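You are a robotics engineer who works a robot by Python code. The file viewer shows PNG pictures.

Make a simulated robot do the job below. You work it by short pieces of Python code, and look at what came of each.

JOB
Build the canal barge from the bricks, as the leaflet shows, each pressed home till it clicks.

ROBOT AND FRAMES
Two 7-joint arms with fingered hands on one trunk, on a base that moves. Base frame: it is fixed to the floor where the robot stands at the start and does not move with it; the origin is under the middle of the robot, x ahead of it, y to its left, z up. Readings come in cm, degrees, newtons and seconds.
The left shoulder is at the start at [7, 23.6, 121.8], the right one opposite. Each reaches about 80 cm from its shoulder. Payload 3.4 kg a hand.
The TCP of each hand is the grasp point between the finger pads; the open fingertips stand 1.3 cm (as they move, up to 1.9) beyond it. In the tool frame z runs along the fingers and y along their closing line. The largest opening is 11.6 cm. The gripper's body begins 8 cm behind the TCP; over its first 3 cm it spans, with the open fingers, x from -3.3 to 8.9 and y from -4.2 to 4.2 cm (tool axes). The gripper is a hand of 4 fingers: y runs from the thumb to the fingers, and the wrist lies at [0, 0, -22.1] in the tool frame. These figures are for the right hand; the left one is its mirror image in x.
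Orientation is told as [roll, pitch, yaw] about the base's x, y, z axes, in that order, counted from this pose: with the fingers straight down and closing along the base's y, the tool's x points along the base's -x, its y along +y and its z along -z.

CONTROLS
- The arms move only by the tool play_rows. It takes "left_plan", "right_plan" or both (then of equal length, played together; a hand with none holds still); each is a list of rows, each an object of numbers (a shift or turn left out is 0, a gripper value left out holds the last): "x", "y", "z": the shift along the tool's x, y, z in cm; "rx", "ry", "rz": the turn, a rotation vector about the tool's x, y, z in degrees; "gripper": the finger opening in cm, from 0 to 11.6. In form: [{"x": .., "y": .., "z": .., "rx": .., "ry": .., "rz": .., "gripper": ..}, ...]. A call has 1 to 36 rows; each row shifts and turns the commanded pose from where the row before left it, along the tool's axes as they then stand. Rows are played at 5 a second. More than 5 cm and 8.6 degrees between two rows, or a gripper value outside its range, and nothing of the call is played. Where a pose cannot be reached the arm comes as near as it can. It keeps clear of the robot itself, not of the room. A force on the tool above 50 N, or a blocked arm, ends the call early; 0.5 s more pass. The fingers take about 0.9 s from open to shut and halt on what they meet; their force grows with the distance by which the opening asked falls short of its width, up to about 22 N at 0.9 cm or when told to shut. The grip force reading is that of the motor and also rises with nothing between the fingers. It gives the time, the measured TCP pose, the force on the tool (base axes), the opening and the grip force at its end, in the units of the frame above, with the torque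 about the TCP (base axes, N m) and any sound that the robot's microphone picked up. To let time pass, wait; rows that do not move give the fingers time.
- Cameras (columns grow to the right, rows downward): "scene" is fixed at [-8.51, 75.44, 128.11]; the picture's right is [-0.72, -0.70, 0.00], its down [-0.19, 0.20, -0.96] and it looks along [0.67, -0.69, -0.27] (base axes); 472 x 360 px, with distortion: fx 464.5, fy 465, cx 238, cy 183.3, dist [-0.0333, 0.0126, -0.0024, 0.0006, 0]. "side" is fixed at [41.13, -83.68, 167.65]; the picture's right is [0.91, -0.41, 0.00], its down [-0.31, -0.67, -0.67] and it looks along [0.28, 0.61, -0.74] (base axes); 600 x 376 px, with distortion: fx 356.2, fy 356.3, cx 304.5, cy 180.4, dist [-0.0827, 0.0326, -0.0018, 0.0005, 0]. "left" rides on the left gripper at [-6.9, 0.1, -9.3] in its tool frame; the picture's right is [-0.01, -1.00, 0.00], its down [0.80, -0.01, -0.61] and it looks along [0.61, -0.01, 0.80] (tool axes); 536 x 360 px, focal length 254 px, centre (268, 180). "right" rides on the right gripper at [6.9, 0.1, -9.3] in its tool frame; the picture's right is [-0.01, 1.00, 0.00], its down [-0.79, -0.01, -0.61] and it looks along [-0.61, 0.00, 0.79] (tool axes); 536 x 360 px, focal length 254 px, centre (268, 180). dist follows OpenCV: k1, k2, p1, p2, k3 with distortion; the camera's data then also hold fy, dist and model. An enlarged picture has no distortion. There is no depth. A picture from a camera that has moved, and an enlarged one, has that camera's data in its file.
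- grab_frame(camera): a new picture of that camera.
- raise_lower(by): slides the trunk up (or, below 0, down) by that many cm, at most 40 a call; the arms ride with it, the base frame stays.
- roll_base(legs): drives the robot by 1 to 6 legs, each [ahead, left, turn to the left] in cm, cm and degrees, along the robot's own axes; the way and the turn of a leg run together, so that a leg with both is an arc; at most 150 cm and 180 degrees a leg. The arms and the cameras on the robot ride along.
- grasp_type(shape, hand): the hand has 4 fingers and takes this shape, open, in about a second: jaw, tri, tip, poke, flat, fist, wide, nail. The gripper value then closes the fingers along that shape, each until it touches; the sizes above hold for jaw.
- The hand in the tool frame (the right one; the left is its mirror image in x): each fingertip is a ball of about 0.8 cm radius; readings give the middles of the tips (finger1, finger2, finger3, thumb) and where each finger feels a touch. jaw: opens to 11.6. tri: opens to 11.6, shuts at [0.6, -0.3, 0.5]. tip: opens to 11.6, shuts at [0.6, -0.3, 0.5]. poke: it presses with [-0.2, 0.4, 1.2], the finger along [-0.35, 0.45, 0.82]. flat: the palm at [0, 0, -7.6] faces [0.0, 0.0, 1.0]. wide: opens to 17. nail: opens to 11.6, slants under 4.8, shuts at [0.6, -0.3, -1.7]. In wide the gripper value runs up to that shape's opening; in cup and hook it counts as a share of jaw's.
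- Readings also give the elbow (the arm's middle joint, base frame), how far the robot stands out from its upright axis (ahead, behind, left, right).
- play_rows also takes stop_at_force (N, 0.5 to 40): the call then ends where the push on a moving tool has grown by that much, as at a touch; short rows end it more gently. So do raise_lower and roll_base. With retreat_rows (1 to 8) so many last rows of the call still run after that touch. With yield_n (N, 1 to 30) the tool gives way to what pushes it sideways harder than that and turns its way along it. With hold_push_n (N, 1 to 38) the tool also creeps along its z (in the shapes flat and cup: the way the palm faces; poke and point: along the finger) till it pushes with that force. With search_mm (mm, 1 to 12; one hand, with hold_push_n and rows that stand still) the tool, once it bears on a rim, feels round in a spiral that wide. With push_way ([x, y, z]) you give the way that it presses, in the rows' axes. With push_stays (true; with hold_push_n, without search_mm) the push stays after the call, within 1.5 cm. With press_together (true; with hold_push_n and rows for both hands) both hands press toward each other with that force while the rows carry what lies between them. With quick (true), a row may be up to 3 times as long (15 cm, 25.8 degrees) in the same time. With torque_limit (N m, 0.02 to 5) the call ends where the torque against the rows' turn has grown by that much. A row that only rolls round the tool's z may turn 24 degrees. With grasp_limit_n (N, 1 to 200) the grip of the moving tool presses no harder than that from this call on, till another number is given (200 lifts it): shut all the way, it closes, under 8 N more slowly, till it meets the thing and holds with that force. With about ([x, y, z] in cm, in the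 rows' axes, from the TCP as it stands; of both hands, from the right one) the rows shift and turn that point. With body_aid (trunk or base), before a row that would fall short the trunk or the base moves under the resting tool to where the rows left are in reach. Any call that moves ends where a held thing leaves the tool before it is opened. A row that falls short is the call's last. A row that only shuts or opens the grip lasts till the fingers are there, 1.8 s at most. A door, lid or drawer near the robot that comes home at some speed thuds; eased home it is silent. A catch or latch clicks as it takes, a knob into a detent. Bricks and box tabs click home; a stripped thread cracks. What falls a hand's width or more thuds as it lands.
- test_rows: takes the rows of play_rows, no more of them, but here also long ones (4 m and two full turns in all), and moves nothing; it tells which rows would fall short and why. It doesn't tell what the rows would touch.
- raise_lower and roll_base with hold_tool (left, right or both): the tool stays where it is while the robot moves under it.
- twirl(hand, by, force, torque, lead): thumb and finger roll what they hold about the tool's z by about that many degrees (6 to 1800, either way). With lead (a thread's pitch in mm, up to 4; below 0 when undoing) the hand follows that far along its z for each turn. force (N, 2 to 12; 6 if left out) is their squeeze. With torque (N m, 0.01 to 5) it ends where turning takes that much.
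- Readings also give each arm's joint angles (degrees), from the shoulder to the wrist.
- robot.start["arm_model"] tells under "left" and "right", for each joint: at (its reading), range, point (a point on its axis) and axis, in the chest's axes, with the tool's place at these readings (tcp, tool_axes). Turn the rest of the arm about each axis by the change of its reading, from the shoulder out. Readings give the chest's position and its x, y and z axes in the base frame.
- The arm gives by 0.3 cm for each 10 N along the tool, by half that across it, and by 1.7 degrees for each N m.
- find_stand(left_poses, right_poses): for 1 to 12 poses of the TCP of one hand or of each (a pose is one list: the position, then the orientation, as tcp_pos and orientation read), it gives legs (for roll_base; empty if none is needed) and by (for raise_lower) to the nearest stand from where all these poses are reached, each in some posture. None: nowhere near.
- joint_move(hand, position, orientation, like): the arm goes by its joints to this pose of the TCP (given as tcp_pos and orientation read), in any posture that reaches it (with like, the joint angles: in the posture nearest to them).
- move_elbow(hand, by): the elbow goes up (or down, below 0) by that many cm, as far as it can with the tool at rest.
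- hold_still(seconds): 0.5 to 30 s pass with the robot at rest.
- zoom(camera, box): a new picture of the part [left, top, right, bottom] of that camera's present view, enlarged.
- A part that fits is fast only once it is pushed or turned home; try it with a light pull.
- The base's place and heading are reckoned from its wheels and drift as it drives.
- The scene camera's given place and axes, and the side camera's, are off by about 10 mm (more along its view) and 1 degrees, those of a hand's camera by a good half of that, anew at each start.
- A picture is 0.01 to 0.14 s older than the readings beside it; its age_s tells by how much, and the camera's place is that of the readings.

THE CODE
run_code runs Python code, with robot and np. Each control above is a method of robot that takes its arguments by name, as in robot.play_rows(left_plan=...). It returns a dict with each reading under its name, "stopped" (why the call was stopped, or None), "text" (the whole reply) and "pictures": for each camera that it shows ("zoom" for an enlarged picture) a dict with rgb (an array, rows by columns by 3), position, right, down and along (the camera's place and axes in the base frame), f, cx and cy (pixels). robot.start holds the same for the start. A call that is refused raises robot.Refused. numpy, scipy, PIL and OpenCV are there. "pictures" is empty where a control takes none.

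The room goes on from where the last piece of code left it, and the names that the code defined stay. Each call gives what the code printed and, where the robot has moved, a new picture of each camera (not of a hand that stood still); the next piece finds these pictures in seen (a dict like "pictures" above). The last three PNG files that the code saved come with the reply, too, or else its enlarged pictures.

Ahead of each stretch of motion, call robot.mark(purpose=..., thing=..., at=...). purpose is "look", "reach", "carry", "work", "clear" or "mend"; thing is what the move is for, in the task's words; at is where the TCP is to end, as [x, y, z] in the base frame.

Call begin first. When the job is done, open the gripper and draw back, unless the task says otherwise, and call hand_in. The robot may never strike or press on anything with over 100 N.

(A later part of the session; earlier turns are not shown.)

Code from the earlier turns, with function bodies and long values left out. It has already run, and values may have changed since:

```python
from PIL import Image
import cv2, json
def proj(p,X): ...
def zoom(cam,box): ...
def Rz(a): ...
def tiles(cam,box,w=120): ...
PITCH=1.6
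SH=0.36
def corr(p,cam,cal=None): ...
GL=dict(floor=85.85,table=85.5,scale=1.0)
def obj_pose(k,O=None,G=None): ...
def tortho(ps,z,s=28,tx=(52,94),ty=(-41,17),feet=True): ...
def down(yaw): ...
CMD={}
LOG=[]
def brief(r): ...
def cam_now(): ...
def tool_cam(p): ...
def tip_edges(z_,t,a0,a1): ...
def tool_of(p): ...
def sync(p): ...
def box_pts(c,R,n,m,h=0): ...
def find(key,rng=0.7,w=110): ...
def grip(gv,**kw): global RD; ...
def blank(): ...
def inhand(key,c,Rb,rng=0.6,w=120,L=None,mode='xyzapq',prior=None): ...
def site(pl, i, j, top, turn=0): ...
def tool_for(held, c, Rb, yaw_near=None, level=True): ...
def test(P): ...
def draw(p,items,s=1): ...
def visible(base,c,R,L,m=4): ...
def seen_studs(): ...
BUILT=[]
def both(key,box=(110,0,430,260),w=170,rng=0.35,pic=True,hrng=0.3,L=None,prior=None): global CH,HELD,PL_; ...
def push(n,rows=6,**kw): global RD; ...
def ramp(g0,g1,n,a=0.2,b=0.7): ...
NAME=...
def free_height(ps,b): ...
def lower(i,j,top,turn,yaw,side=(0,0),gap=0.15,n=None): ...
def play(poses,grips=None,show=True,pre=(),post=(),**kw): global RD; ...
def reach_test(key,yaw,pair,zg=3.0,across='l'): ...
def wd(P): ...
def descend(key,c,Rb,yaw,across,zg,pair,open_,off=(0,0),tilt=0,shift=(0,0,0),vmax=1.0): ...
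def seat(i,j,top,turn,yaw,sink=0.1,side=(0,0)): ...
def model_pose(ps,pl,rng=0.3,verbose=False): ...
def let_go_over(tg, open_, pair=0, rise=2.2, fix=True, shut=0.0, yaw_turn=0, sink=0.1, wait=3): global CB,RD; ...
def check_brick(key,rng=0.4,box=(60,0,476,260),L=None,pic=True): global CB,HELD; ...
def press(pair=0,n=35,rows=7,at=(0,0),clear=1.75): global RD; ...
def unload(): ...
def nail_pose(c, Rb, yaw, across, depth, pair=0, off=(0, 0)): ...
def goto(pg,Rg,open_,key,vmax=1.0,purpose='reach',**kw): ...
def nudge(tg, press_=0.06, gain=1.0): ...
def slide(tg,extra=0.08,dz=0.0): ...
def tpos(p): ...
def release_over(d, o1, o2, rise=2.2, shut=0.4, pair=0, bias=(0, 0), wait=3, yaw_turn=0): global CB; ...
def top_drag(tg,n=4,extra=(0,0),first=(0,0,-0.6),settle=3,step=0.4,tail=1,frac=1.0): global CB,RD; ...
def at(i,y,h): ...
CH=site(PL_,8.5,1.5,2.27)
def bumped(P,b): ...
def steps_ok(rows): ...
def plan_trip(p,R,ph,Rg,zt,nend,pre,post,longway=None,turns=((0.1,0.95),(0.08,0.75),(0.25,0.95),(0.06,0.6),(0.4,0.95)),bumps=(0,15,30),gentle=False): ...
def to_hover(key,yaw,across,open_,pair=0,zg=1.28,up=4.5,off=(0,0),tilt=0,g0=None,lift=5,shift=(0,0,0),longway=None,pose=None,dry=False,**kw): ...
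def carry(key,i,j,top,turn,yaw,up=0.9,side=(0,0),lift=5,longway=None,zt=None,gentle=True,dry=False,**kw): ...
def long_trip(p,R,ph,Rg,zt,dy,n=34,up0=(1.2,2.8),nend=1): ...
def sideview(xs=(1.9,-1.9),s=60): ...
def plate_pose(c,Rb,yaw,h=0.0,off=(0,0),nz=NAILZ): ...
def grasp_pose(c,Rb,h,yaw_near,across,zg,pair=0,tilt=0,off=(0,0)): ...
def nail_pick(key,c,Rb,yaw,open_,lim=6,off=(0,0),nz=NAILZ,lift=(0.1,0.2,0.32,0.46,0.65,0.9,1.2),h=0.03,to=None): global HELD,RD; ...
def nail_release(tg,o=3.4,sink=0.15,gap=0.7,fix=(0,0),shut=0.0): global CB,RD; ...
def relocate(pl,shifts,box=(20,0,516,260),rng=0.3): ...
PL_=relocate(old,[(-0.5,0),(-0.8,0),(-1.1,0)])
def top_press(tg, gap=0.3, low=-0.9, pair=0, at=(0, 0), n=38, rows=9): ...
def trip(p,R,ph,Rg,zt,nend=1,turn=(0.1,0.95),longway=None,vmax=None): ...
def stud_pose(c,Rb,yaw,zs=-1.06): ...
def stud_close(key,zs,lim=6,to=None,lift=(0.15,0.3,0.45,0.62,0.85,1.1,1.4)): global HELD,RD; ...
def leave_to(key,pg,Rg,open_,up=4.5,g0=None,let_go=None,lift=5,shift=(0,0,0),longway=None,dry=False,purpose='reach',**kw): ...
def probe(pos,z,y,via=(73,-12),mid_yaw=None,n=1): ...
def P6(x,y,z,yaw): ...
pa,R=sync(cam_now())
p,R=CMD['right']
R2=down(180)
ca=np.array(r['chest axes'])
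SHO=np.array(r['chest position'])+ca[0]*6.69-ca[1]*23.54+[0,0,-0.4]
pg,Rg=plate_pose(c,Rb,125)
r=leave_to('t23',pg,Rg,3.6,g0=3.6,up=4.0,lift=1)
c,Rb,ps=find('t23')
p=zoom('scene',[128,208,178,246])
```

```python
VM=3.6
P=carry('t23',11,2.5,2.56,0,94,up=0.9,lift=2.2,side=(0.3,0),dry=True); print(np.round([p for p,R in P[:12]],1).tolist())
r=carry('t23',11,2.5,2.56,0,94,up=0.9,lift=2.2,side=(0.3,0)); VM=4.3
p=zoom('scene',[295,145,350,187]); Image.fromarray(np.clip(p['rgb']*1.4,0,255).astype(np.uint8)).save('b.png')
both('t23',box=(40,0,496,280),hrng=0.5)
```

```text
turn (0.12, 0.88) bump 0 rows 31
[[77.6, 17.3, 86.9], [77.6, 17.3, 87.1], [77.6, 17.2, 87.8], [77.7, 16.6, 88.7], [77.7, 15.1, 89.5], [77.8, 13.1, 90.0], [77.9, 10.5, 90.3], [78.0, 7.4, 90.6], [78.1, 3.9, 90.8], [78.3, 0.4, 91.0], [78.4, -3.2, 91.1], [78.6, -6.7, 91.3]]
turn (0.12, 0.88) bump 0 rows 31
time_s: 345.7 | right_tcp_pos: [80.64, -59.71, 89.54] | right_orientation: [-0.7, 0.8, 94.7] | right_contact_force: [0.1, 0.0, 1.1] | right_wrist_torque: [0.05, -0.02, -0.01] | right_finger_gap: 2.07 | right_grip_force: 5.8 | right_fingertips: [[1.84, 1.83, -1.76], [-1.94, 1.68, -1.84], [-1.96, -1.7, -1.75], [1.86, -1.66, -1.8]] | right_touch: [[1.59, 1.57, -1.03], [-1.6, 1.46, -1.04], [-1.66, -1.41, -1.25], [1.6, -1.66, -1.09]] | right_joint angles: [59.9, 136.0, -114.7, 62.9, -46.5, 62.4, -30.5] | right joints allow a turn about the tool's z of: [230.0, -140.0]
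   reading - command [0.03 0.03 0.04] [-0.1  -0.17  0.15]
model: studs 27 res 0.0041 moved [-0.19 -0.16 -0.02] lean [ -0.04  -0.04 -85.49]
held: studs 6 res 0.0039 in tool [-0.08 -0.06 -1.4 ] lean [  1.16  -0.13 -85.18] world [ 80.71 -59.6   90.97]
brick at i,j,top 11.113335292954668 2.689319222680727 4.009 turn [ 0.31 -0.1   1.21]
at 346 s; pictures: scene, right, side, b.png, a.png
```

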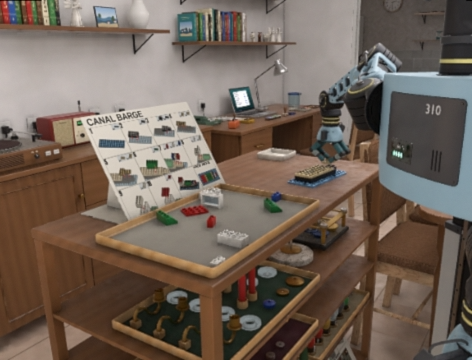

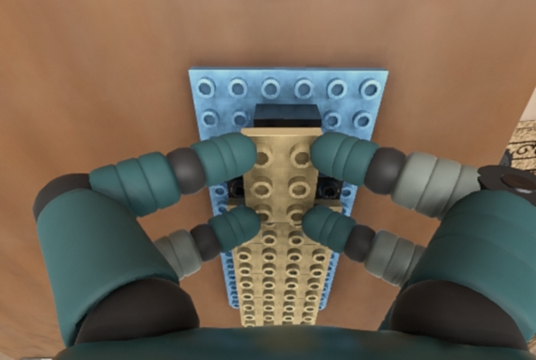

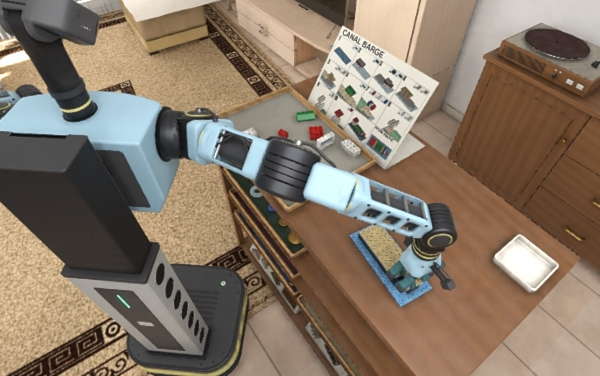

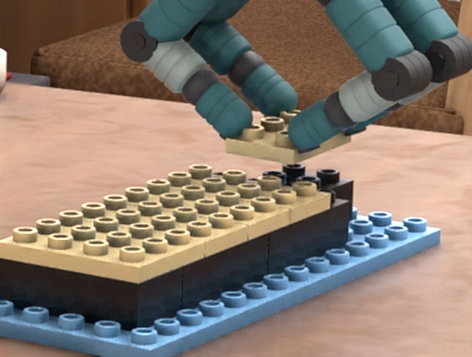

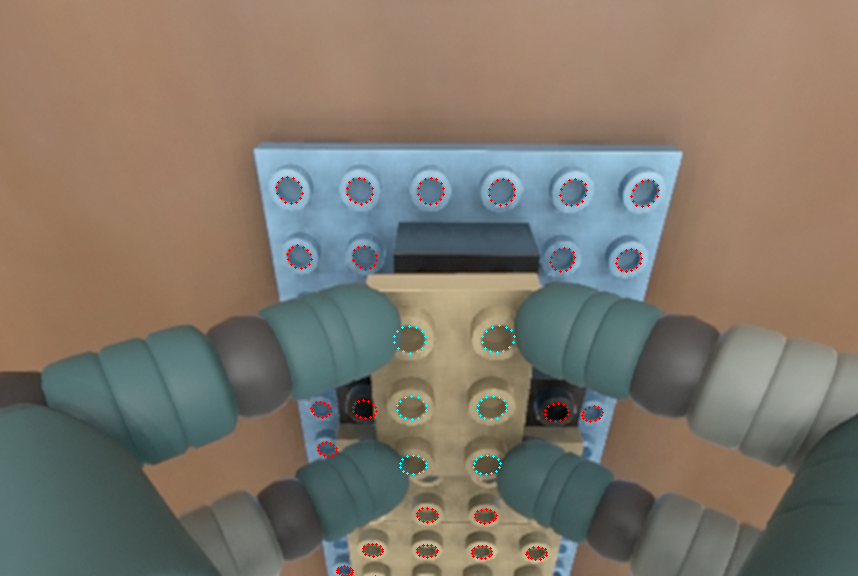

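```python
TG=(11,2.5,2.56,0,94)
r=seat(*TG,sink=0.1,side=(0.04,0))
p=zoom('scene',[295,145,350,187]); Image.fromarray(np.clip(p['rgb']*1.4,0,255).astype(np.uint8)).save('b.png')
both('t23',box=(40,0,496,280))
```

```text
time_s: 346.9 | right_tcp_pos: [80.4, -59.68, 88.36] | right_orientation: [0.8, 0.4, 94.3] | right_contact_force: [0.6, -0.9, 2.4] | right_wrist_torque: [0.02, -0.01, -0.06] | right_finger_gap: 2.07 | right_grip_force: 5.1 | right_fingertips: [[1.84, 1.83, -1.76], [-1.87, 1.7, -1.86], [-1.89, -1.67, -1.96], [1.9, -1.7, -1.91]] | right_touch: [[1.67, 1.59, -0.97], [-1.67, 1.51, -1.04], [-1.69, -1.36, -1.26], [1.62, -1.59, -1.11]] | right_joint angles: [60.9, 134.8, -116.5, 62.1, -46.4, 62.6, -30.1] | right joints allow a turn about the tool's z of: [230.0, -140.0]
   reading - command [ 0.07 -0.09  0.  ] [ 0.3   0.27 -0.13]
model: studs 23 res 0.0055 moved [-0.04  0.11 -0.06] lean [  0.     0.   -85.46]
held: studs 6 res 0.0053 in tool [-0.08 -0.06 -1.4 ] lean [ -0.15   0.47 -85.74] world [ 80.29 -59.42  89.81]
brick at i,j,top 11.052124223214886 2.452878256907659 2.907 turn [-0.28  0.47 -0.15]
at 347 s; pictures: scene, right, side, b.png, a.png
```

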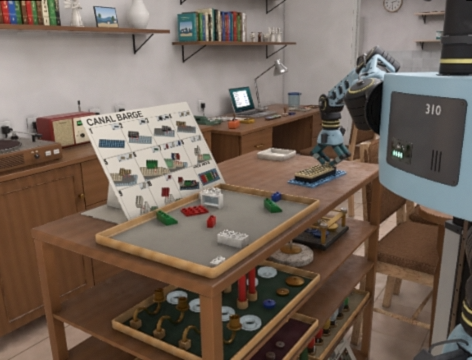

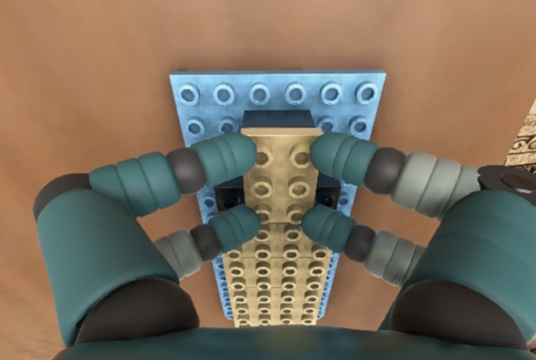

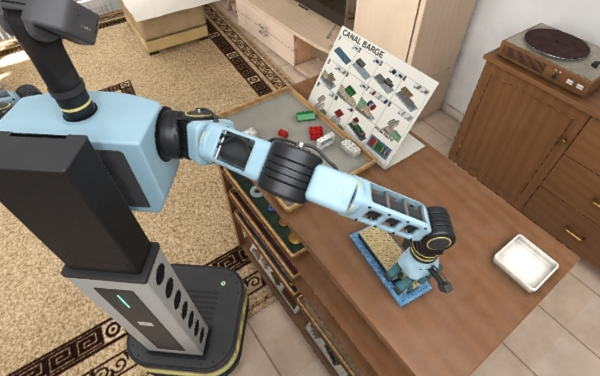

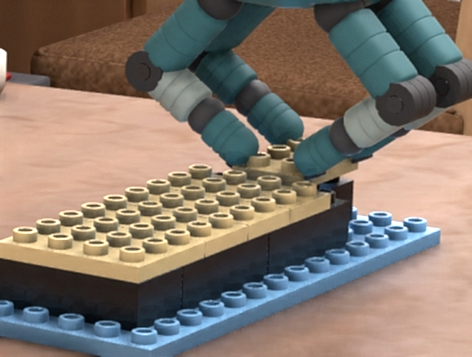

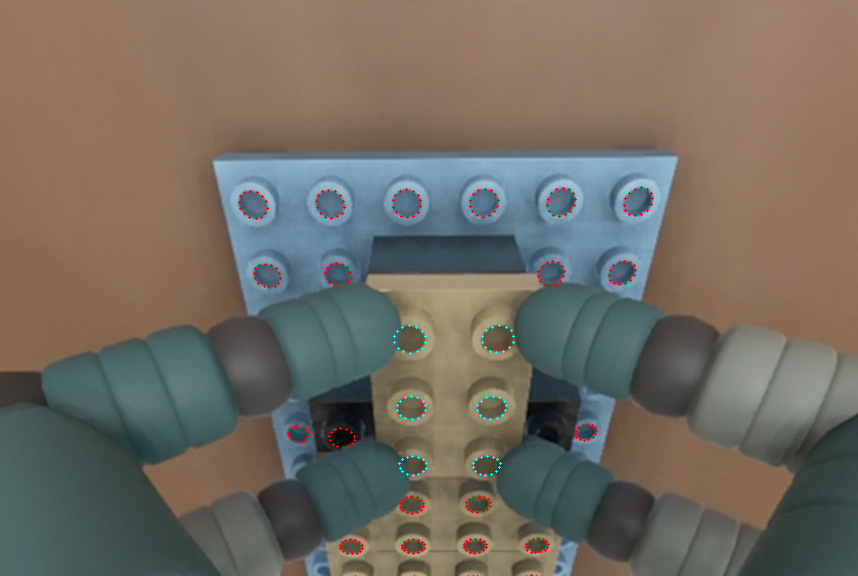

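```python
def off_site(tg):
    loc=PL_[1].T@(CH[0]-PL_[0]); return np.array([loc[0]-(tg[0]-6.5)*PITCH,loc[1]-(tg[1]-2.5)*PITCH,loc[2]-tg[2]])
r=slide(TG,0.05,dz=-0.02)
both('t23',box=(40,0,496,280),pic=False); e=off_site(TG); print(e)
if np.abs(e[:2]).max()<0.055:
    robot.mark(purpose='work',thing=NAME['t23'],at=[80.4,-59.6,87.8])
    r=push(38,10)
    CB=site(PL_,11,2.5,2.6,0); check_brick('t23',rng=0.3,box=(40,0,496,280))
p=zoom('scene',[295,145,350,187]); Image.fromarray(np.clip(p['rgb']*1.4,0,255).astype(np.uint8)).save('b.png')
```

```text
slide [-0.08  0.08  0.  ]
time_s: 347.6 | right_tcp_pos: [80.45, -59.66, 88.34] | right_orientation: [0.8, 0.4, 94.3] | right_contact_force: [-0.7, -1.1, 3.4] | right_wrist_torque: [0.08, 0.02, 0.01] | right_finger_gap: 2.07 | right_grip_force: 5.3 | right_fingertips: [[1.84, 1.83, -1.76], [-1.87, 1.7, -1.86], [-1.89, -1.67, -1.96], [1.9, -1.7, -1.91]] | right_touch: [[1.62, 1.57, -1.08], [-1.72, 1.47, -1.1], [-1.84, -1.3, -1.32], [1.65, -1.6, -1.09]] | right_joint angles: [61.1, 134.5, -116.6, 61.7, -46.4, 62.7, -30.2] | right joints allow a turn about the tool's z of: [230.0, -140.0]
   reading - command [ 0.14 -0.26 -0.05] [0.16 0.12 0.04]
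model: studs 23 res 0.0054 moved [0.01 0.04 0.01] lean [  0.02   0.03 -85.48]
held: studs 6 res 0.0059 in tool [-0.09 -0.06 -1.4 ] lean [ -0.06   0.73 -85.71] world [ 80.33 -59.36  89.8 ]
brick at i,j,top 11.037015137301735 2.475590066303047 2.892 turn [-0.23  0.7  -0.08]
[ 0.06 -0.04  0.33]
at 348 s; pictures: scene, side, b.png
```

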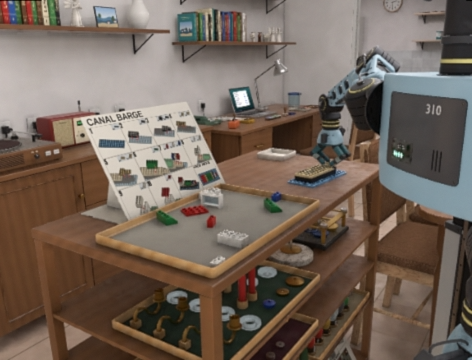

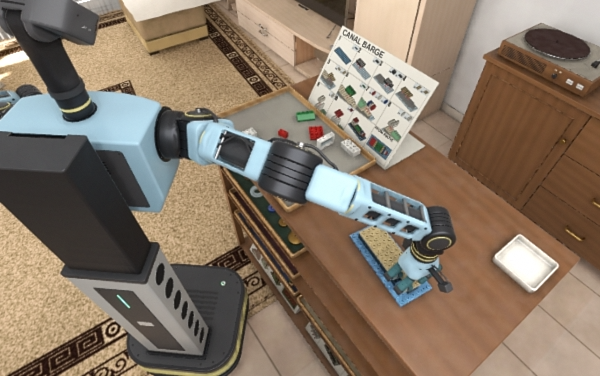

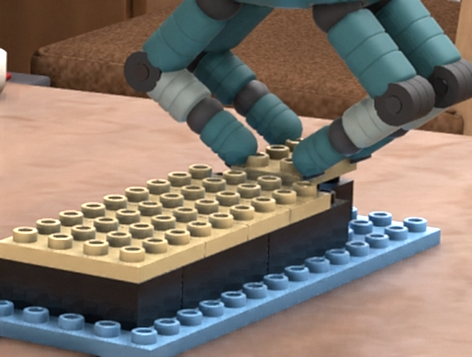

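```python
robot.mark(purpose='work',thing=NAME['t23'],at=[80.4,-59.6,87.8])
t,R=CMD['right']; d=R.T@PL_[1]@np.array([-0.06,0.03,0])
r=robot.play_rows(right_plan=[dict(x=float(d[0]),y=float(d[1]))]+[dict(z=0.0)]*9,hold_push_n=38); RD=r; LOG.append(r); brief(r)
CB=site(PL_,11,2.5,2.6,0); check_brick('t23',rng=0.3,box=(40,0,496,280))
p=zoom('scene',[295,145,350,187]); Image.fromarray(np.clip(p['rgb']*1.4,0,255).astype(np.uint8)).save('b.png')
```

```text
time_s: 349.8 | right_tcp_pos: [80.31, -59.59, 88.31] | right_orientation: [0.1, 0.9, 94.2] | right_contact_force: [1.1, -1.0, 39.4] | right_mean force: [1.31, -2.49, 31.72] | right_wrist_torque: [0.09, -0.09, 0.06] | right_finger_gap: 2.33 | right_grip_force: 4.9 | right_fingertips: [[1.95, 1.73, -1.98], [-1.95, 1.69, -2.05], [-1.9, -1.71, -1.95], [1.88, -1.74, -2.04]] | right_touch: [[1.92, 1.57, -1.27], [-1.94, 1.51, -1.3], [-1.97, -1.48, -1.4], [1.7, -1.59, -1.22]] | right_joint angles: [62.6, 133.3, -117.9, 59.7, -46.2, 62.4, -30.7] | right joints allow a turn about the tool's z of: [230.0, -140.0]
model: studs 24 res 0.0056 moved [ 0.08 -0.12  0.13] lean [  0.01   0.03 -85.46]
held: studs 5 res 0.0036 in tool [-0.07 -0.09 -1.59] lean [ -0.47   1.31 -85.99] world [ 80.44 -59.45  89.93]
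brick at i,j,top 11.020512143281742 2.494701625163957 2.89 turn [-0.53  1.27 -0.48]
at 350 s; pictures: scene, side, a.png, b.png
```

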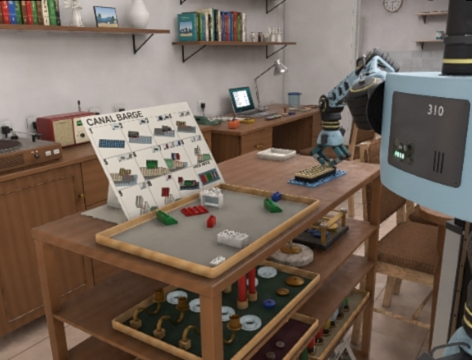

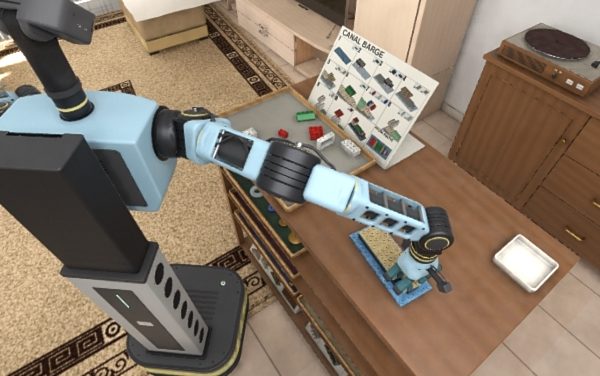

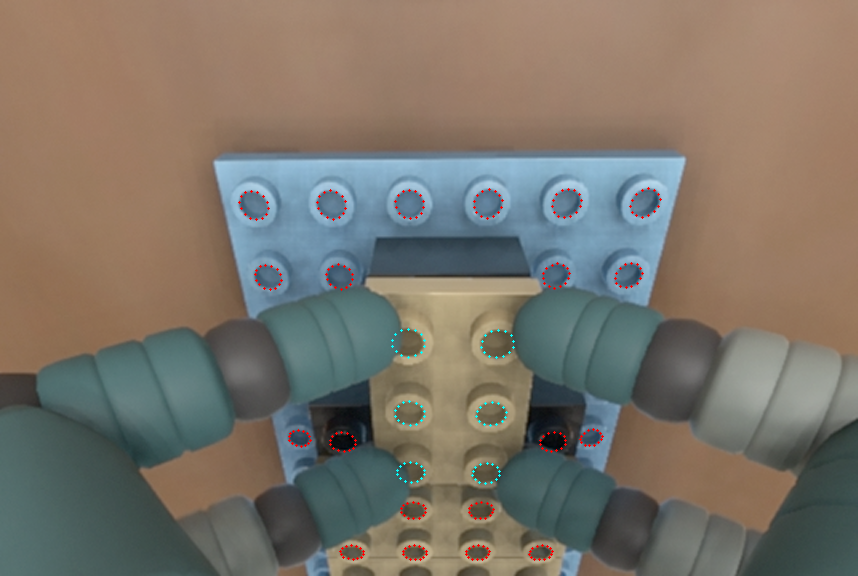

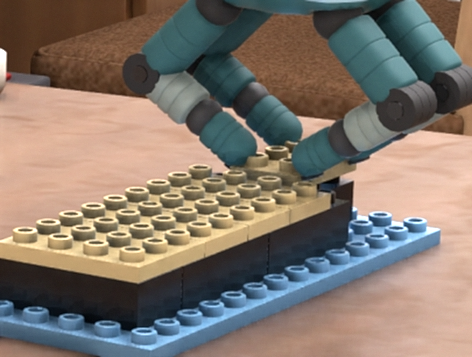

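```python
def outline(p,c,R,n,m,h,col,im,s):
    a,b=n*.8-.02,m*.8-.02
    for z in (-SH,-SH-h):
        Q=np.array([[-a,-b,z],[a,-b,z],[a,b,z],[-a,b,z],[-a,-b,z]]); pts=np.vstack([np.linspace(Q[k],Q[k+1],40) for k in range(4)])
        for u in proj(p,c+pts@R.T)*s: cv2.circle(im,(int(round(u[0])),int(round(u[1]))),1,col,-1)
ims=[]
for box in ([225,85,335,159],[225,165,335,239]):
    p=corr(zoom('right',box),'right'); s=1.8; im=np.array(Image.fromarray(p['rgb']).resize((int(536*s),int(360*s)),Image.BICUBIC)); im=np.clip(im*1.25,0,255).astype(np.uint8)
    outline(p,*site(PL_,11,2.5,2.89),3,2,0.64,(255,0,0),im,s); outline(p,*site(PL_,11.5,2.5,1.92),2,2,1.92,(0,255,0),im,s); outline(p,*site(PL_,8.5,2.5,2.56),2,4,0.64,(0,255,255),im,s)
    ims.append(im)
Image.fromarray(np.vstack(ims)).save('a.png')
```

```text
at 350 s; pictures: a.png
```

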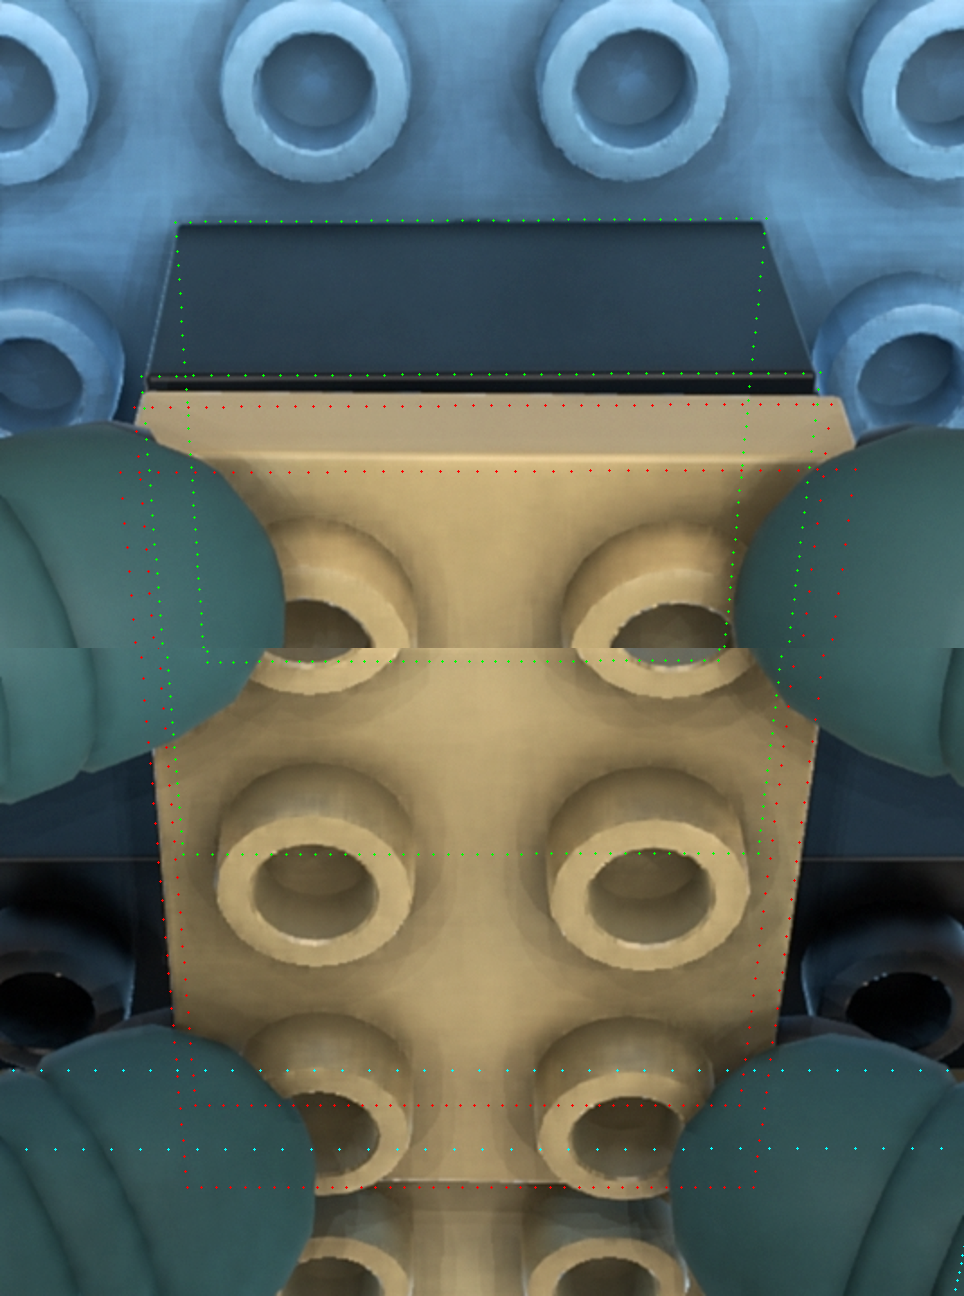

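```python
pa,R=sync(cam_now()); unload(); p,R=CMD['right']; d=PL_[1]@np.array([-0.22,0.0,0]); R2=Rz(0.5)@R
q=p+(pa-p)*0.95
r=play([(p+(pa-p)*.5,R),(q,R),(q,R),(q+d*.5,R2),(q+d,R2),(q+d,R2),(q+d,R2)])
CB=site(PL_,11,2.5,2.9,0); check_brick('t23',rng=0.3,box=(40,0,496,280),pic=False)
p=corr(zoom('right',[225,85,335,159]),'right'); s=1.8; im=np.array(Image.fromarray(p['rgb']).resize((int(536*s),int(360*s)),Image.BICUBIC)); im=np.clip(im*1.25,0,255).astype(np.uint8)
outline(p,*site(PL_,11,2.5,2.89),3,2,0.64,(255,0,0),im,s); outline(p,*site(PL_,11.5,2.5,1.92),2,2,1.92,(0,255,0),im,s); Image.fromarray(im).save('a.png')
```

```text
time_s: 351.3 | right_tcp_pos: [80.4, -59.24, 88.13] | right_orientation: [0.4, 0.4, 94.9] | right_contact_force: [-0.8, -0.3, -1.0] | right_mean force: [0.26, -0.16, -1.39] | right_wrist_torque: [0.0, -0.02, -0.01] | right_finger_gap: 2.07 | right_grip_force: 5.0 | right_fingertips: [[1.86, 1.69, -1.9], [-1.86, 1.67, -1.93], [-1.94, -1.58, -1.86], [1.88, -1.63, -1.87]] | right_touch: [[1.74, 1.46, -1.04], [-1.56, 1.42, -1.01], [-1.67, -1.45, -1.39], [1.76, -1.63, -1.16]] | right_joint angles: [60.8, 134.8, -116.6, 62.8, -46.3, 61.9, -30.4] | right joints allow a turn about the tool's z of: [230.0, -140.0] | heard: click
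   reading - command [ 0.07  0.09 -0.13] [0.61 0.21 0.34]
model: studs 22 res 0.0051 moved [-0.04  0.11  0.09] lean [ -0.1   -0.35 -84.77]
held: studs 5 res 0.0052 in tool [-0.1  -0.06 -1.4 ] lean [ -0.19   0.5  -84.88] world [ 80.48 -59.2   89.64]
brick at i,j,top 10.945197413118198 2.496322569527583 2.471 turn [-0.11  0.85 -0.09]
at 351 s; pictures: scene, right, side, a.png
```

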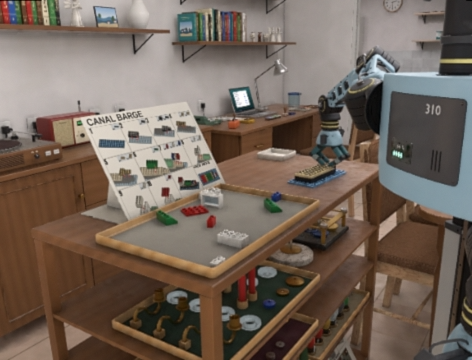

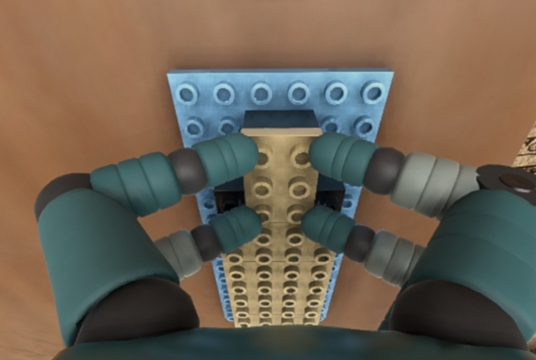

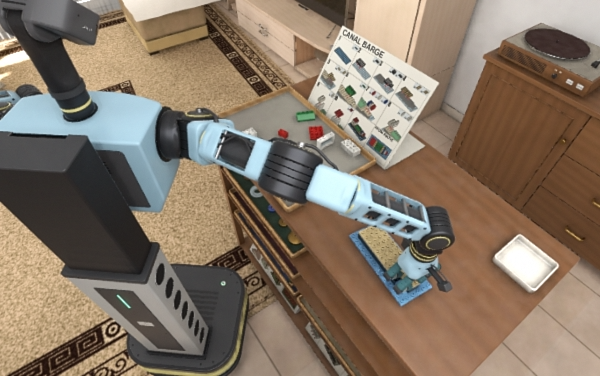

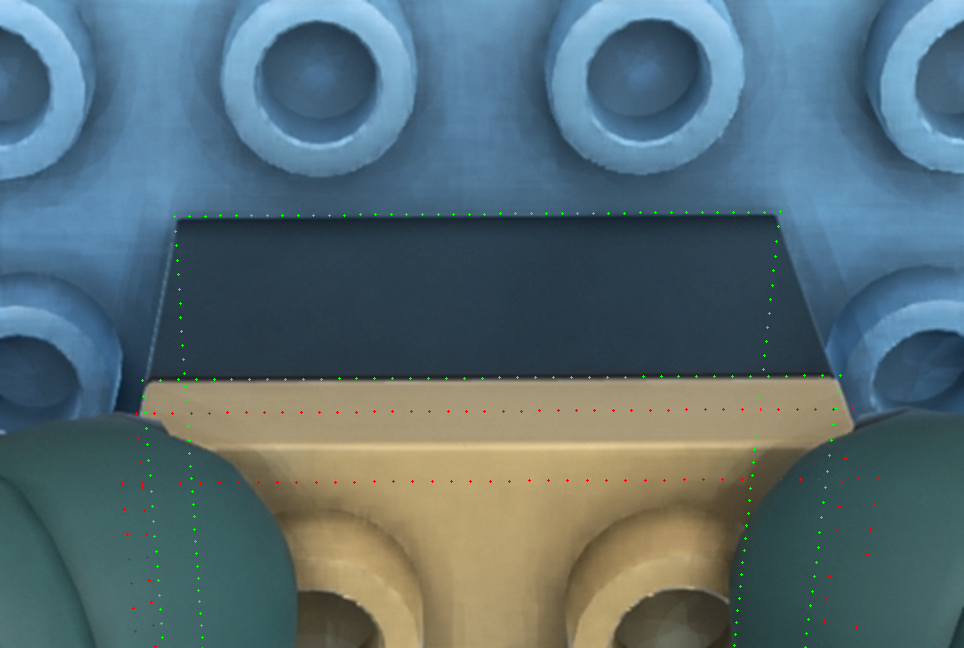

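```python
BUILT.append(dict(key='t23',i=(10,12),j=(2,3),top=2.56))
t,R=sync(cam_now()); R2=down(90)
robot.mark(purpose='clear',thing=NAME['t23'],at=(t+[0,0,5.5]).round(1).tolist())
r=play([(t-[0,0,.12],R),(t-[0,0,.08],R),(t+[0,0,.05],R),(t+[0,0,.3],R),(t+[0,0,1.2],R),(t+[0,0.5,3.2],R2),(t+[0,1.5,5.2],R2)],[None,3.4,3.4,3.4,3.6,3.6,3.6],grasp_limit_n=200)
r=robot.grasp_type(shape='jaw',hand='right'); RD=r; brief(r); TIPZ=0.5
both(None,box=(40,0,496,300),rng=0.45)
ps=[corr(p,'right') for p in tiles('right',[170,60,380,260],150)]
for b in BUILT[-5:]: free_height(ps,b)
```

```text
time_s: 354.0 | right_tcp_pos: [80.54, -57.61, 93.42] | right_orientation: [-0.2, 0.3, 89.8] | right_contact_force: [0.3, 0.5, 0.4] | right_wrist_torque: [0.01, -0.02, 0.01] | right_finger_gap: 3.47 | right_grip_force: 0.1 | right_fingertips: [[1.92, 2.42, -1.68], [-1.86, 2.49, -1.7], [-1.81, -2.45, -1.61], [1.97, -2.49, -1.68]] | right_joint angles: [52.0, 140.3, -108.5, 69.9, -44.2, 64.1, -23.1] | right joints allow a turn about the tool's z of: [230.0, -150.0]
   reading - command [ 0.12  0.2  -0.03] [-0.3 -0.2 -0.2]
time_s: 354.9 | right_tcp_pos: [80.51, -57.58, 93.43] | right_orientation: [-0.2, 0.3, 89.7] | right_contact_force: [0.0, -0.2, -0.5] | right_wrist_torque: [-0.01, -0.01, -0.03] | right_finger_gap: 11.4 | right_grip_force: 0.1 | right_fingertips: [[1.94, 6.52, 0.52], [-1.97, 6.52, 0.51], [-1.91, -6.49, 0.51], [1.93, -6.38, 0.52]] | right_joint angles: [52.0, 140.3, -108.5, 69.8, -44.2, 64.2, -23.1]
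model: studs 80 res 0.0052 moved [ 0.23 -0.09 -0.15] lean [  0.04  -0.06 -84.1 ]
t2 studs 8 off [0.002, 0.003, 0.002] turn -0.14
t1 studs 8 off [-0.004, -0.0, -0.002] turn -0.06
t34 studs 4 off [0.011, 0.005, 0.01] turn -0.23
t3 studs 8 off [-0.006, -0.004, -0.005] turn 0.04
t23 studs 6 off [-0.005, -0.001, -0.008] turn 0.02
at 355 s; pictures: scene, right, side, a.png
```

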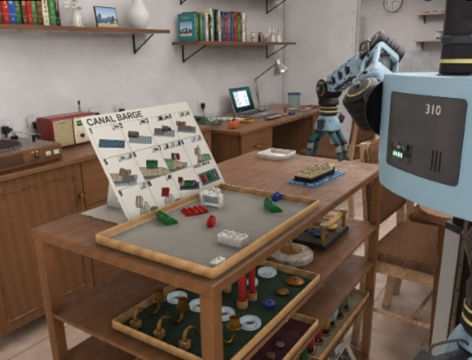

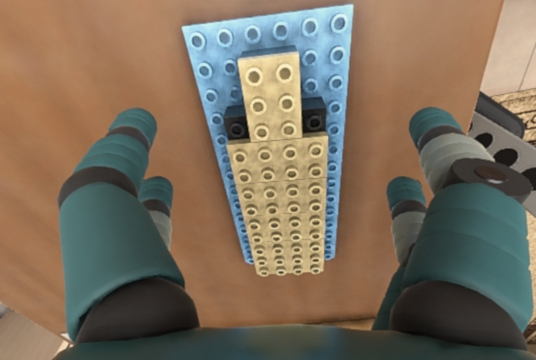

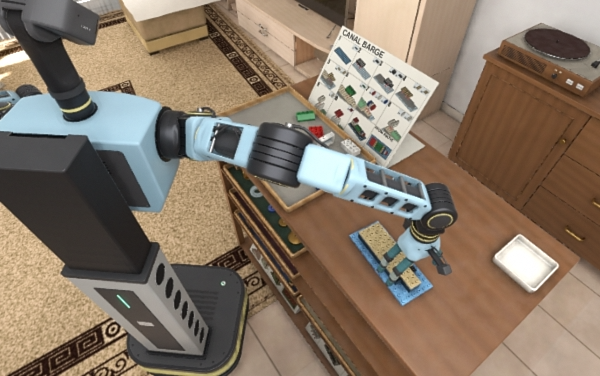

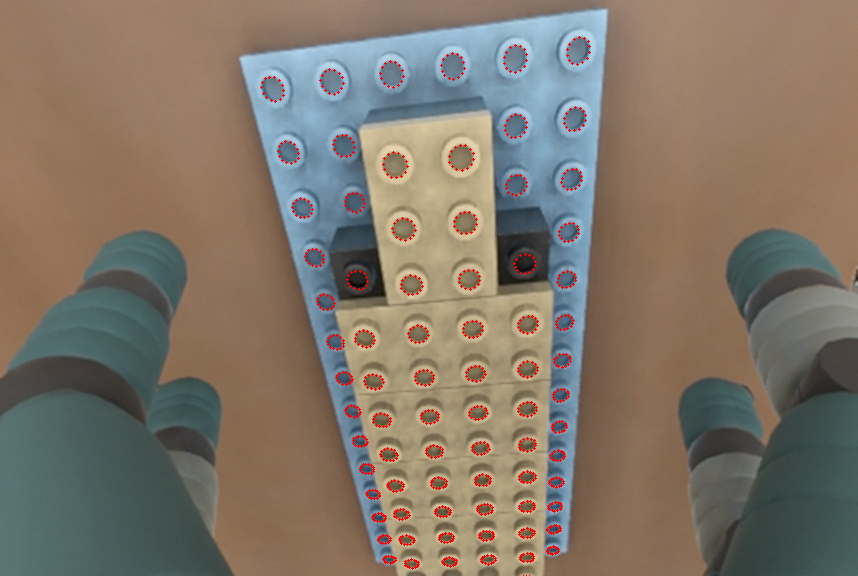

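```python
for b_ in ([85,110,160,167],[140,100,215,157],[100,160,175,217],[155,145,230,202]): pass
L1=[zoom('scene',b_)['rgb'] for b_ in ([88,122,166,182],[140,108,218,168],[102,165,180,225],[150,148,228,208])]
Image.fromarray(np.vstack([np.hstack(L1[:2]),np.hstack(L1[2:])])).resize((1416,1080),Image.LANCZOS).save('b.png')
KEY='g2'; c,Rb=obj_pose('g2'); pg,Rg=grasp_pose(c,Rb,1.92,59.5,'l',1.1,1,0,(0,0.3))
r=leave_to('g2',pg,Rg,7.4,g0=11.4,up=4.5,lift=1)
c,Rb,ps=find('g2')
Image.fromarray(zoom('right',[40,0,496,306])['rgb']).save('a.png')
```

```text
Traceback (most recent call last):
  File "code162", line 5, in <module>
    r=leave_to('g2',pg,Rg,7.4,g0=11.4,up=4.5,lift=1)
  File "code149", line 6, in leave_to
    P=plan_trip(p,R,ph,Rg,max(p[2],ph[2])+lift,1,pre,[(pg,Rg)],longway,**kw)
  File "code105", line 17, in plan_trip
    raise RuntimeError(str(first)[:600])
RuntimeError: right hand would fall short: row 7, 8, 9, 10, 11, 12, 13 (row 7: joint 1, 2 at its end (1 is at the shoulder); short by 3.1 cm and 2.0 degrees; another posture of the arm reaches the last pose; with body_aid the robot looks for a place from which the rows are in reach)
right fingertips at the last pose, as now bent (base frame): [[64.1, -13.1, 87.4], [66.0, -9.8, 87.4], [77.2, -16.3, 87.4], [75.2, -19.6, 87.4]]
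at 355 s; pictures: scene, side, b.png
```

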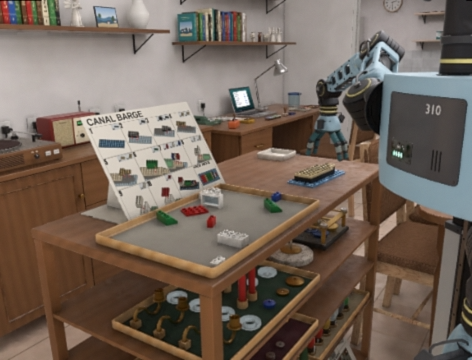

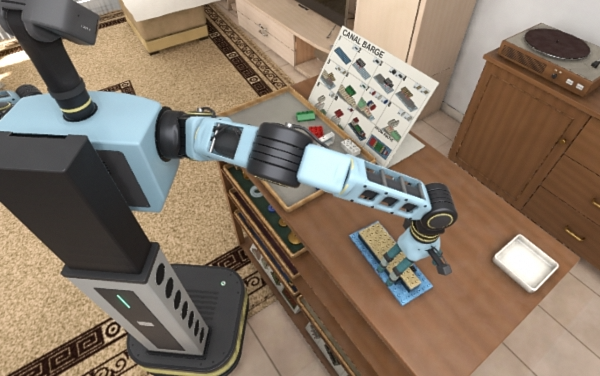

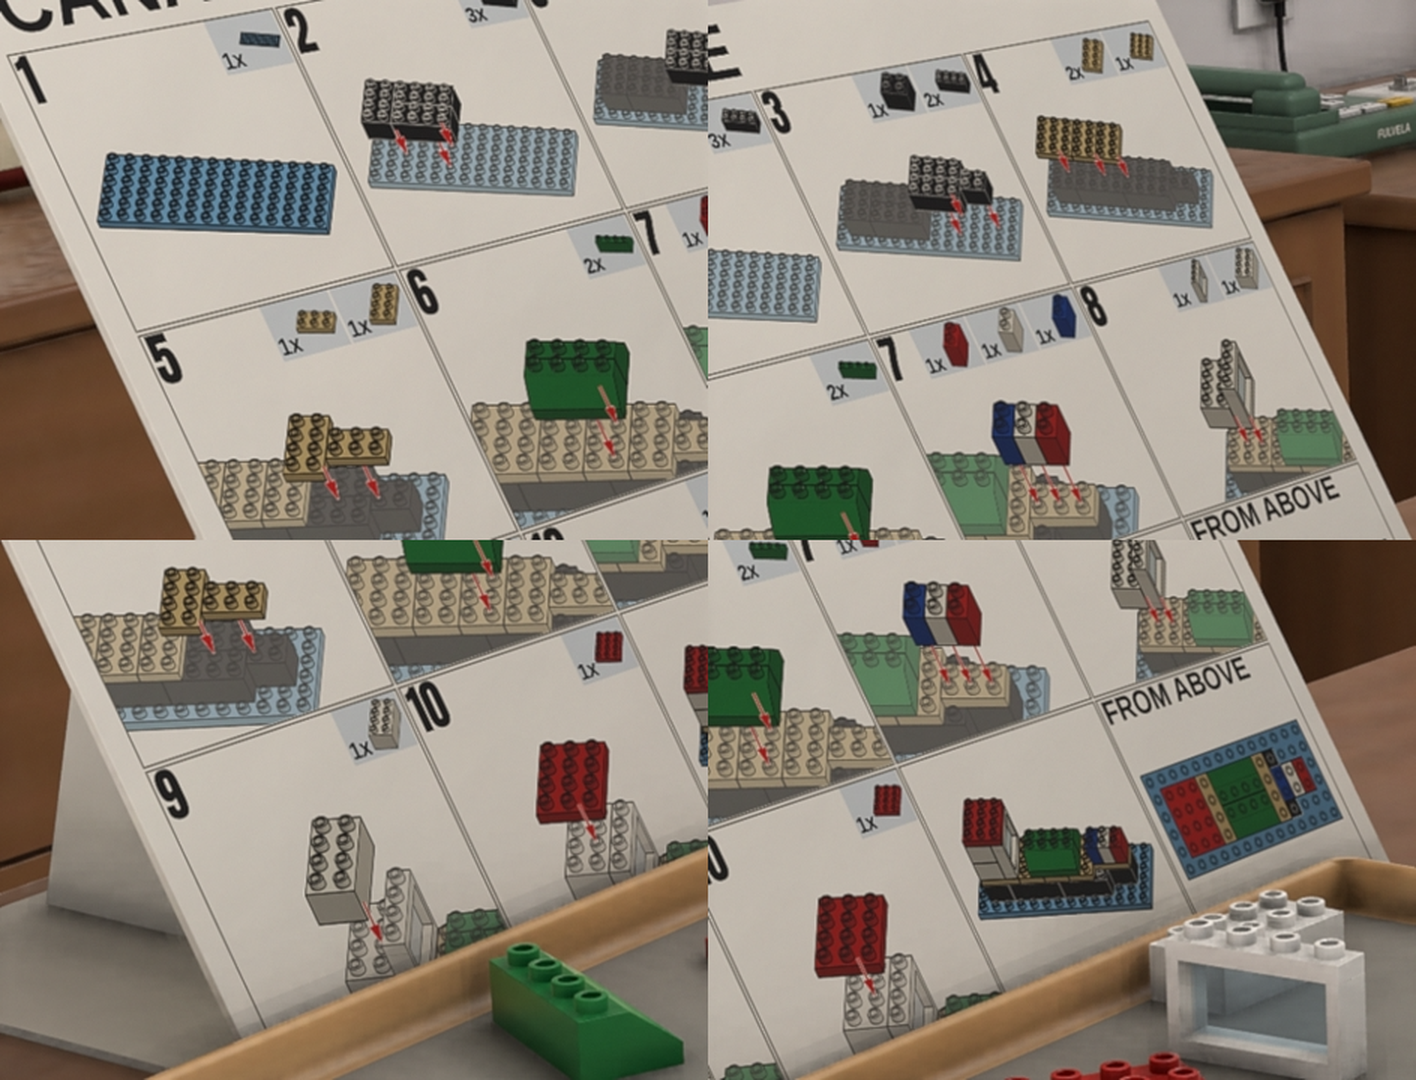

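```python
KEY='g1'; c,Rb=obj_pose('g1')
for yaw,pair in ((257.3,1),(77.3,-1)):
    pg,Rg=grasp_pose(c,Rb,1.92,yaw,'l',1.1,pair,0,(0.1,0.35))
    try: P=leave_to('g1',pg,Rg,7.0,g0=11.4,up=4.8,lift=2,dry=True); print(yaw,pg,np.round([p for p,R in P[::3]],1).tolist())
    except Exception as e: print(yaw,str(e)[:300])
blank()
```

```text
turn (0.1, 0.95) bump 0 rows 34
257.3 [82.89  7.11 88.02] [[80.4, -57.7, 93.6], [80.5, -55.9, 94.6], [80.7, -50.9, 95.0], [80.9, -43.6, 95.1], [81.2, -35.8, 95.1], [81.5, -28.1, 95.1], [81.8, -20.4, 94.9], [82.1, -12.6, 94.7], [82.4, -4.9, 94.4], [82.7, 1.9, 93.9], [82.8, 5.9, 93.4], [82.9, 7.1, 92.8]]
turn (0.1, 0.95) bump 0 rows 21
77.3 [82.89  7.11 88.02] [[80.4, -57.7, 93.8], [80.6, -52.0, 95.0], [81.1, -40.1, 95.2], [81.6, -27.6, 95.1], [82.0, -15.1, 94.8], [82.5, -2.6, 94.3], [82.8, 5.7, 93.4]]
at 355 s; pictures: scene, side, a.png
```

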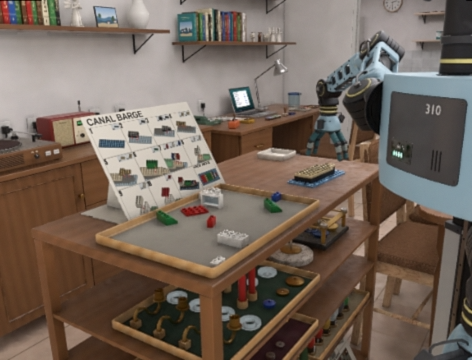

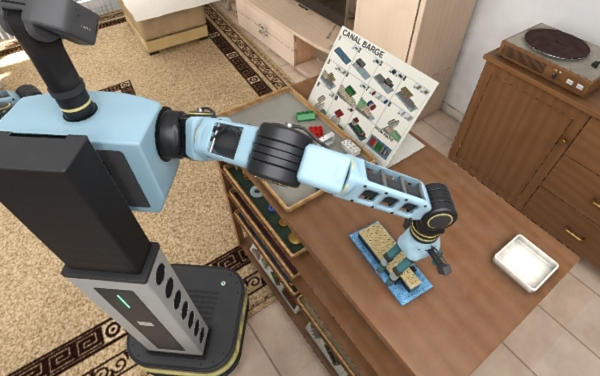

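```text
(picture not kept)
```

```python
pg,Rg=grasp_pose(c,Rb,1.92,77.3,'l',1.1,-1,0,(0.1,0.35))
r=leave_to('g1',pg,Rg,7.0,g0=11.4,up=4.8,lift=2)
c,Rb,ps=find('g1')
V=[corr(p,'right') for p in tiles('right',[0,0,536,300],190)]
Image.fromarray(np.hstack([tortho(V,GL['floor']+z_,s=34,tx=(74,93),ty=(-16,2)) for z_ in (0,1.6)])).save('a.png')
```

```text
turn (0.1, 0.95) bump 0 rows 21
time_s: 360.5 | right_tcp_pos: [82.81, 7.14, 92.85] | right_orientation: [0.2, 0.1, 77.3] | right_contact_force: [0.5, -0.1, -0.6] | right_wrist_torque: [0.03, 0.01, -0.02] | right_finger_gap: 7.0 | right_grip_force: 0.1 | right_fingertips: [[1.93, 4.37, 0.51], [-1.93, 4.28, 0.52], [-1.94, -4.21, 0.49], [1.87, -4.38, 0.51]] | right_joint angles: [-42.3, 136.2, 7.6, 81.8, -44.6, 59.4, 75.2] | right joints allow a turn about the tool's z of: [110.0, -250.0]
   reading - command [-0.08  0.03  0.03] [-0.05  0.22 -0.03]
g1 studs 4 at [83.53  9.19 88.84] yaw 167.45 vs map [ 0.05 -0.09  0.14] 0.11 res 0.0011
at 360 s; pictures: scene, right, side, a.png
```

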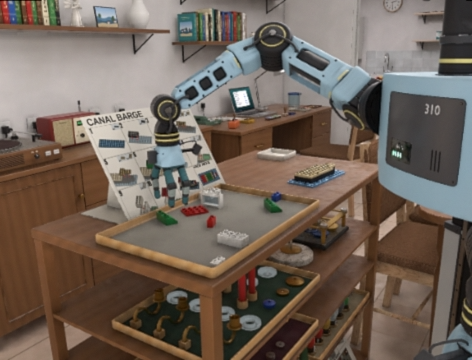

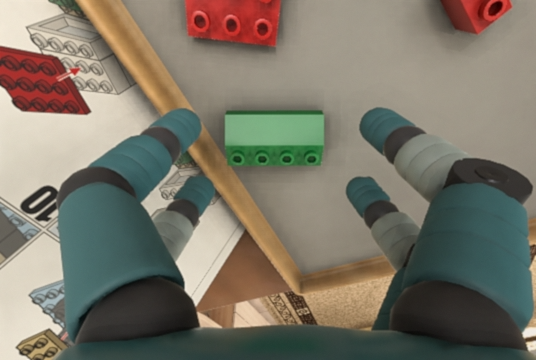

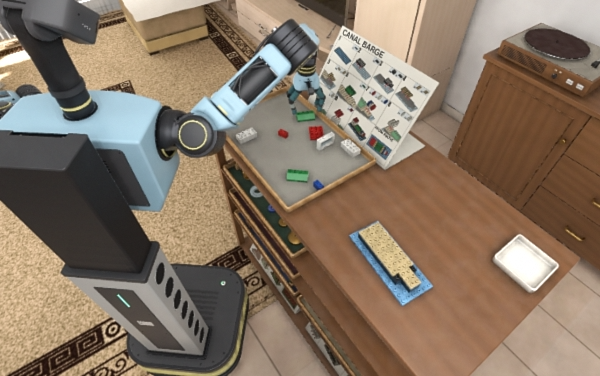

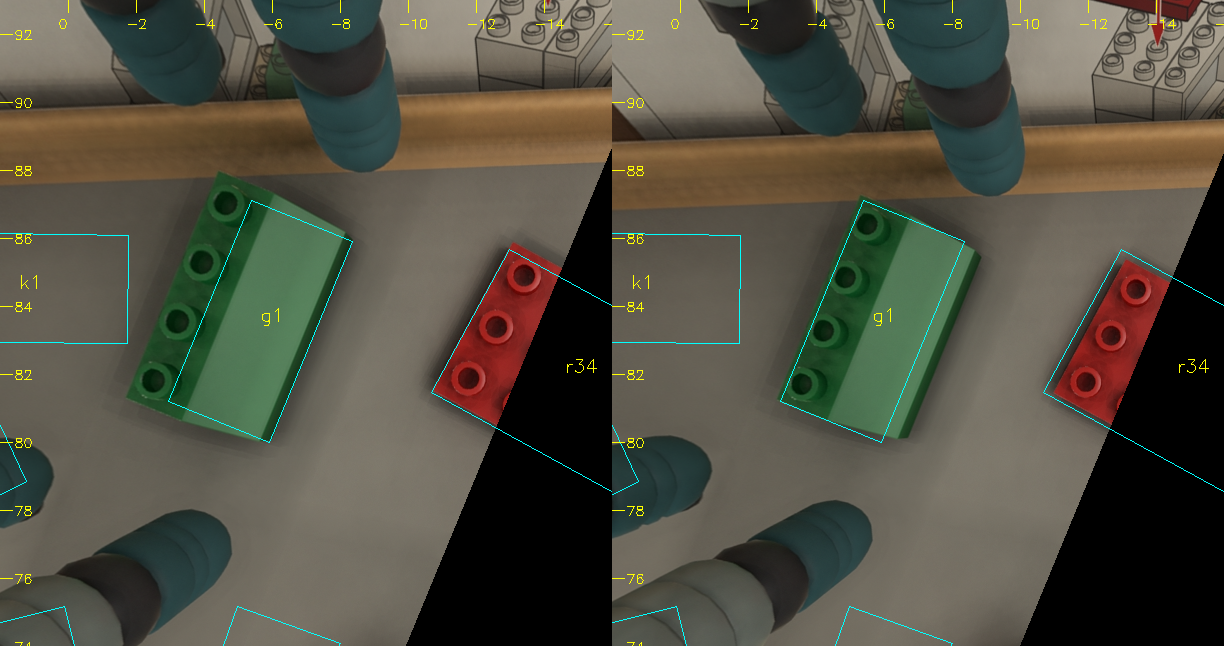

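```python
c=np.array([83.54,9.27,88.72])
pg,Rg=grasp_pose(c,Rb,1.92,77.3,'l',1.1,-1,0,(0.12,0.45))
r=goto(pg,Rg,6.65,'g1',stop_at_force=8)
r=grip(5.4)
PRI=[0,0,0.02,0,0.1,0.1]
HELD,ps=inhand('g1',c,Rb,prior=PRI)
Image.fromarray(zoom('right',[130,100,430,301])['rgb']).save('a.png')
```

```text
time_s: 363.1 | right_tcp_pos: [82.72, 6.9, 87.76] | right_orientation: [0.2, 0.1, 77.4] | right_contact_force: [-0.1, -0.5, 0.6] | right_wrist_torque: [-0.01, -0.04, 0.0] | right_finger_gap: 6.73 | right_grip_force: 0.0 | right_fingertips: [[1.94, 4.03, 0.42], [-1.9, 4.12, 0.47], [-1.92, -4.13, 0.5], [1.89, -4.23, 0.43]] | right_touch: [-, -, [-1.9, -4.57, 1.28], -] | right_joint angles: [-49.3, 135.6, 8.1, 81.4, -45.2, 53.1, 75.3] | right joints allow a turn about the tool's z of: [110.0, -250.0]
   reading - command [-0.19 -0.1  -0.28] [-0.05  0.22 -0.05]
time_s: 364.6 | right_tcp_pos: [82.72, 6.87, 87.75] | right_orientation: [0.1, 0.1, 77.3] | right_contact_force: [1.4, -0.1, 1.5] | right_mean force: [0.61, 0.14, 0.73] | right_wrist_torque: [0.02, 0.0, -0.02] | right_finger_gap: 5.6 | right_grip_force: 0.0 | right_fingertips: [[1.91, 3.43, 0.49], [-1.87, 3.8, 0.43], [-1.91, -3.8, 0.46], [1.93, -3.56, 0.46]] | right_touch: [-, [-1.92, 3.15, 0.5], [-1.94, -3.51, 0.8], -] | right_joint angles: [-49.2, 135.6, 8.1, 81.5, -45.3, 53.0, 75.4] | right joints allow a turn about the tool's z of: [110.0, -250.0] | stopped in row 1 (right hand): the held thing left the tool; the commanded pose is now the measured one
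held: studs 4 res 0.0008 in tool [-2.46 -0.02 -0.89] lean [  0.    0.  167.6] world [83.29  9.23 88.74]
at 365 s; pictures: scene, right, side, a.png
```

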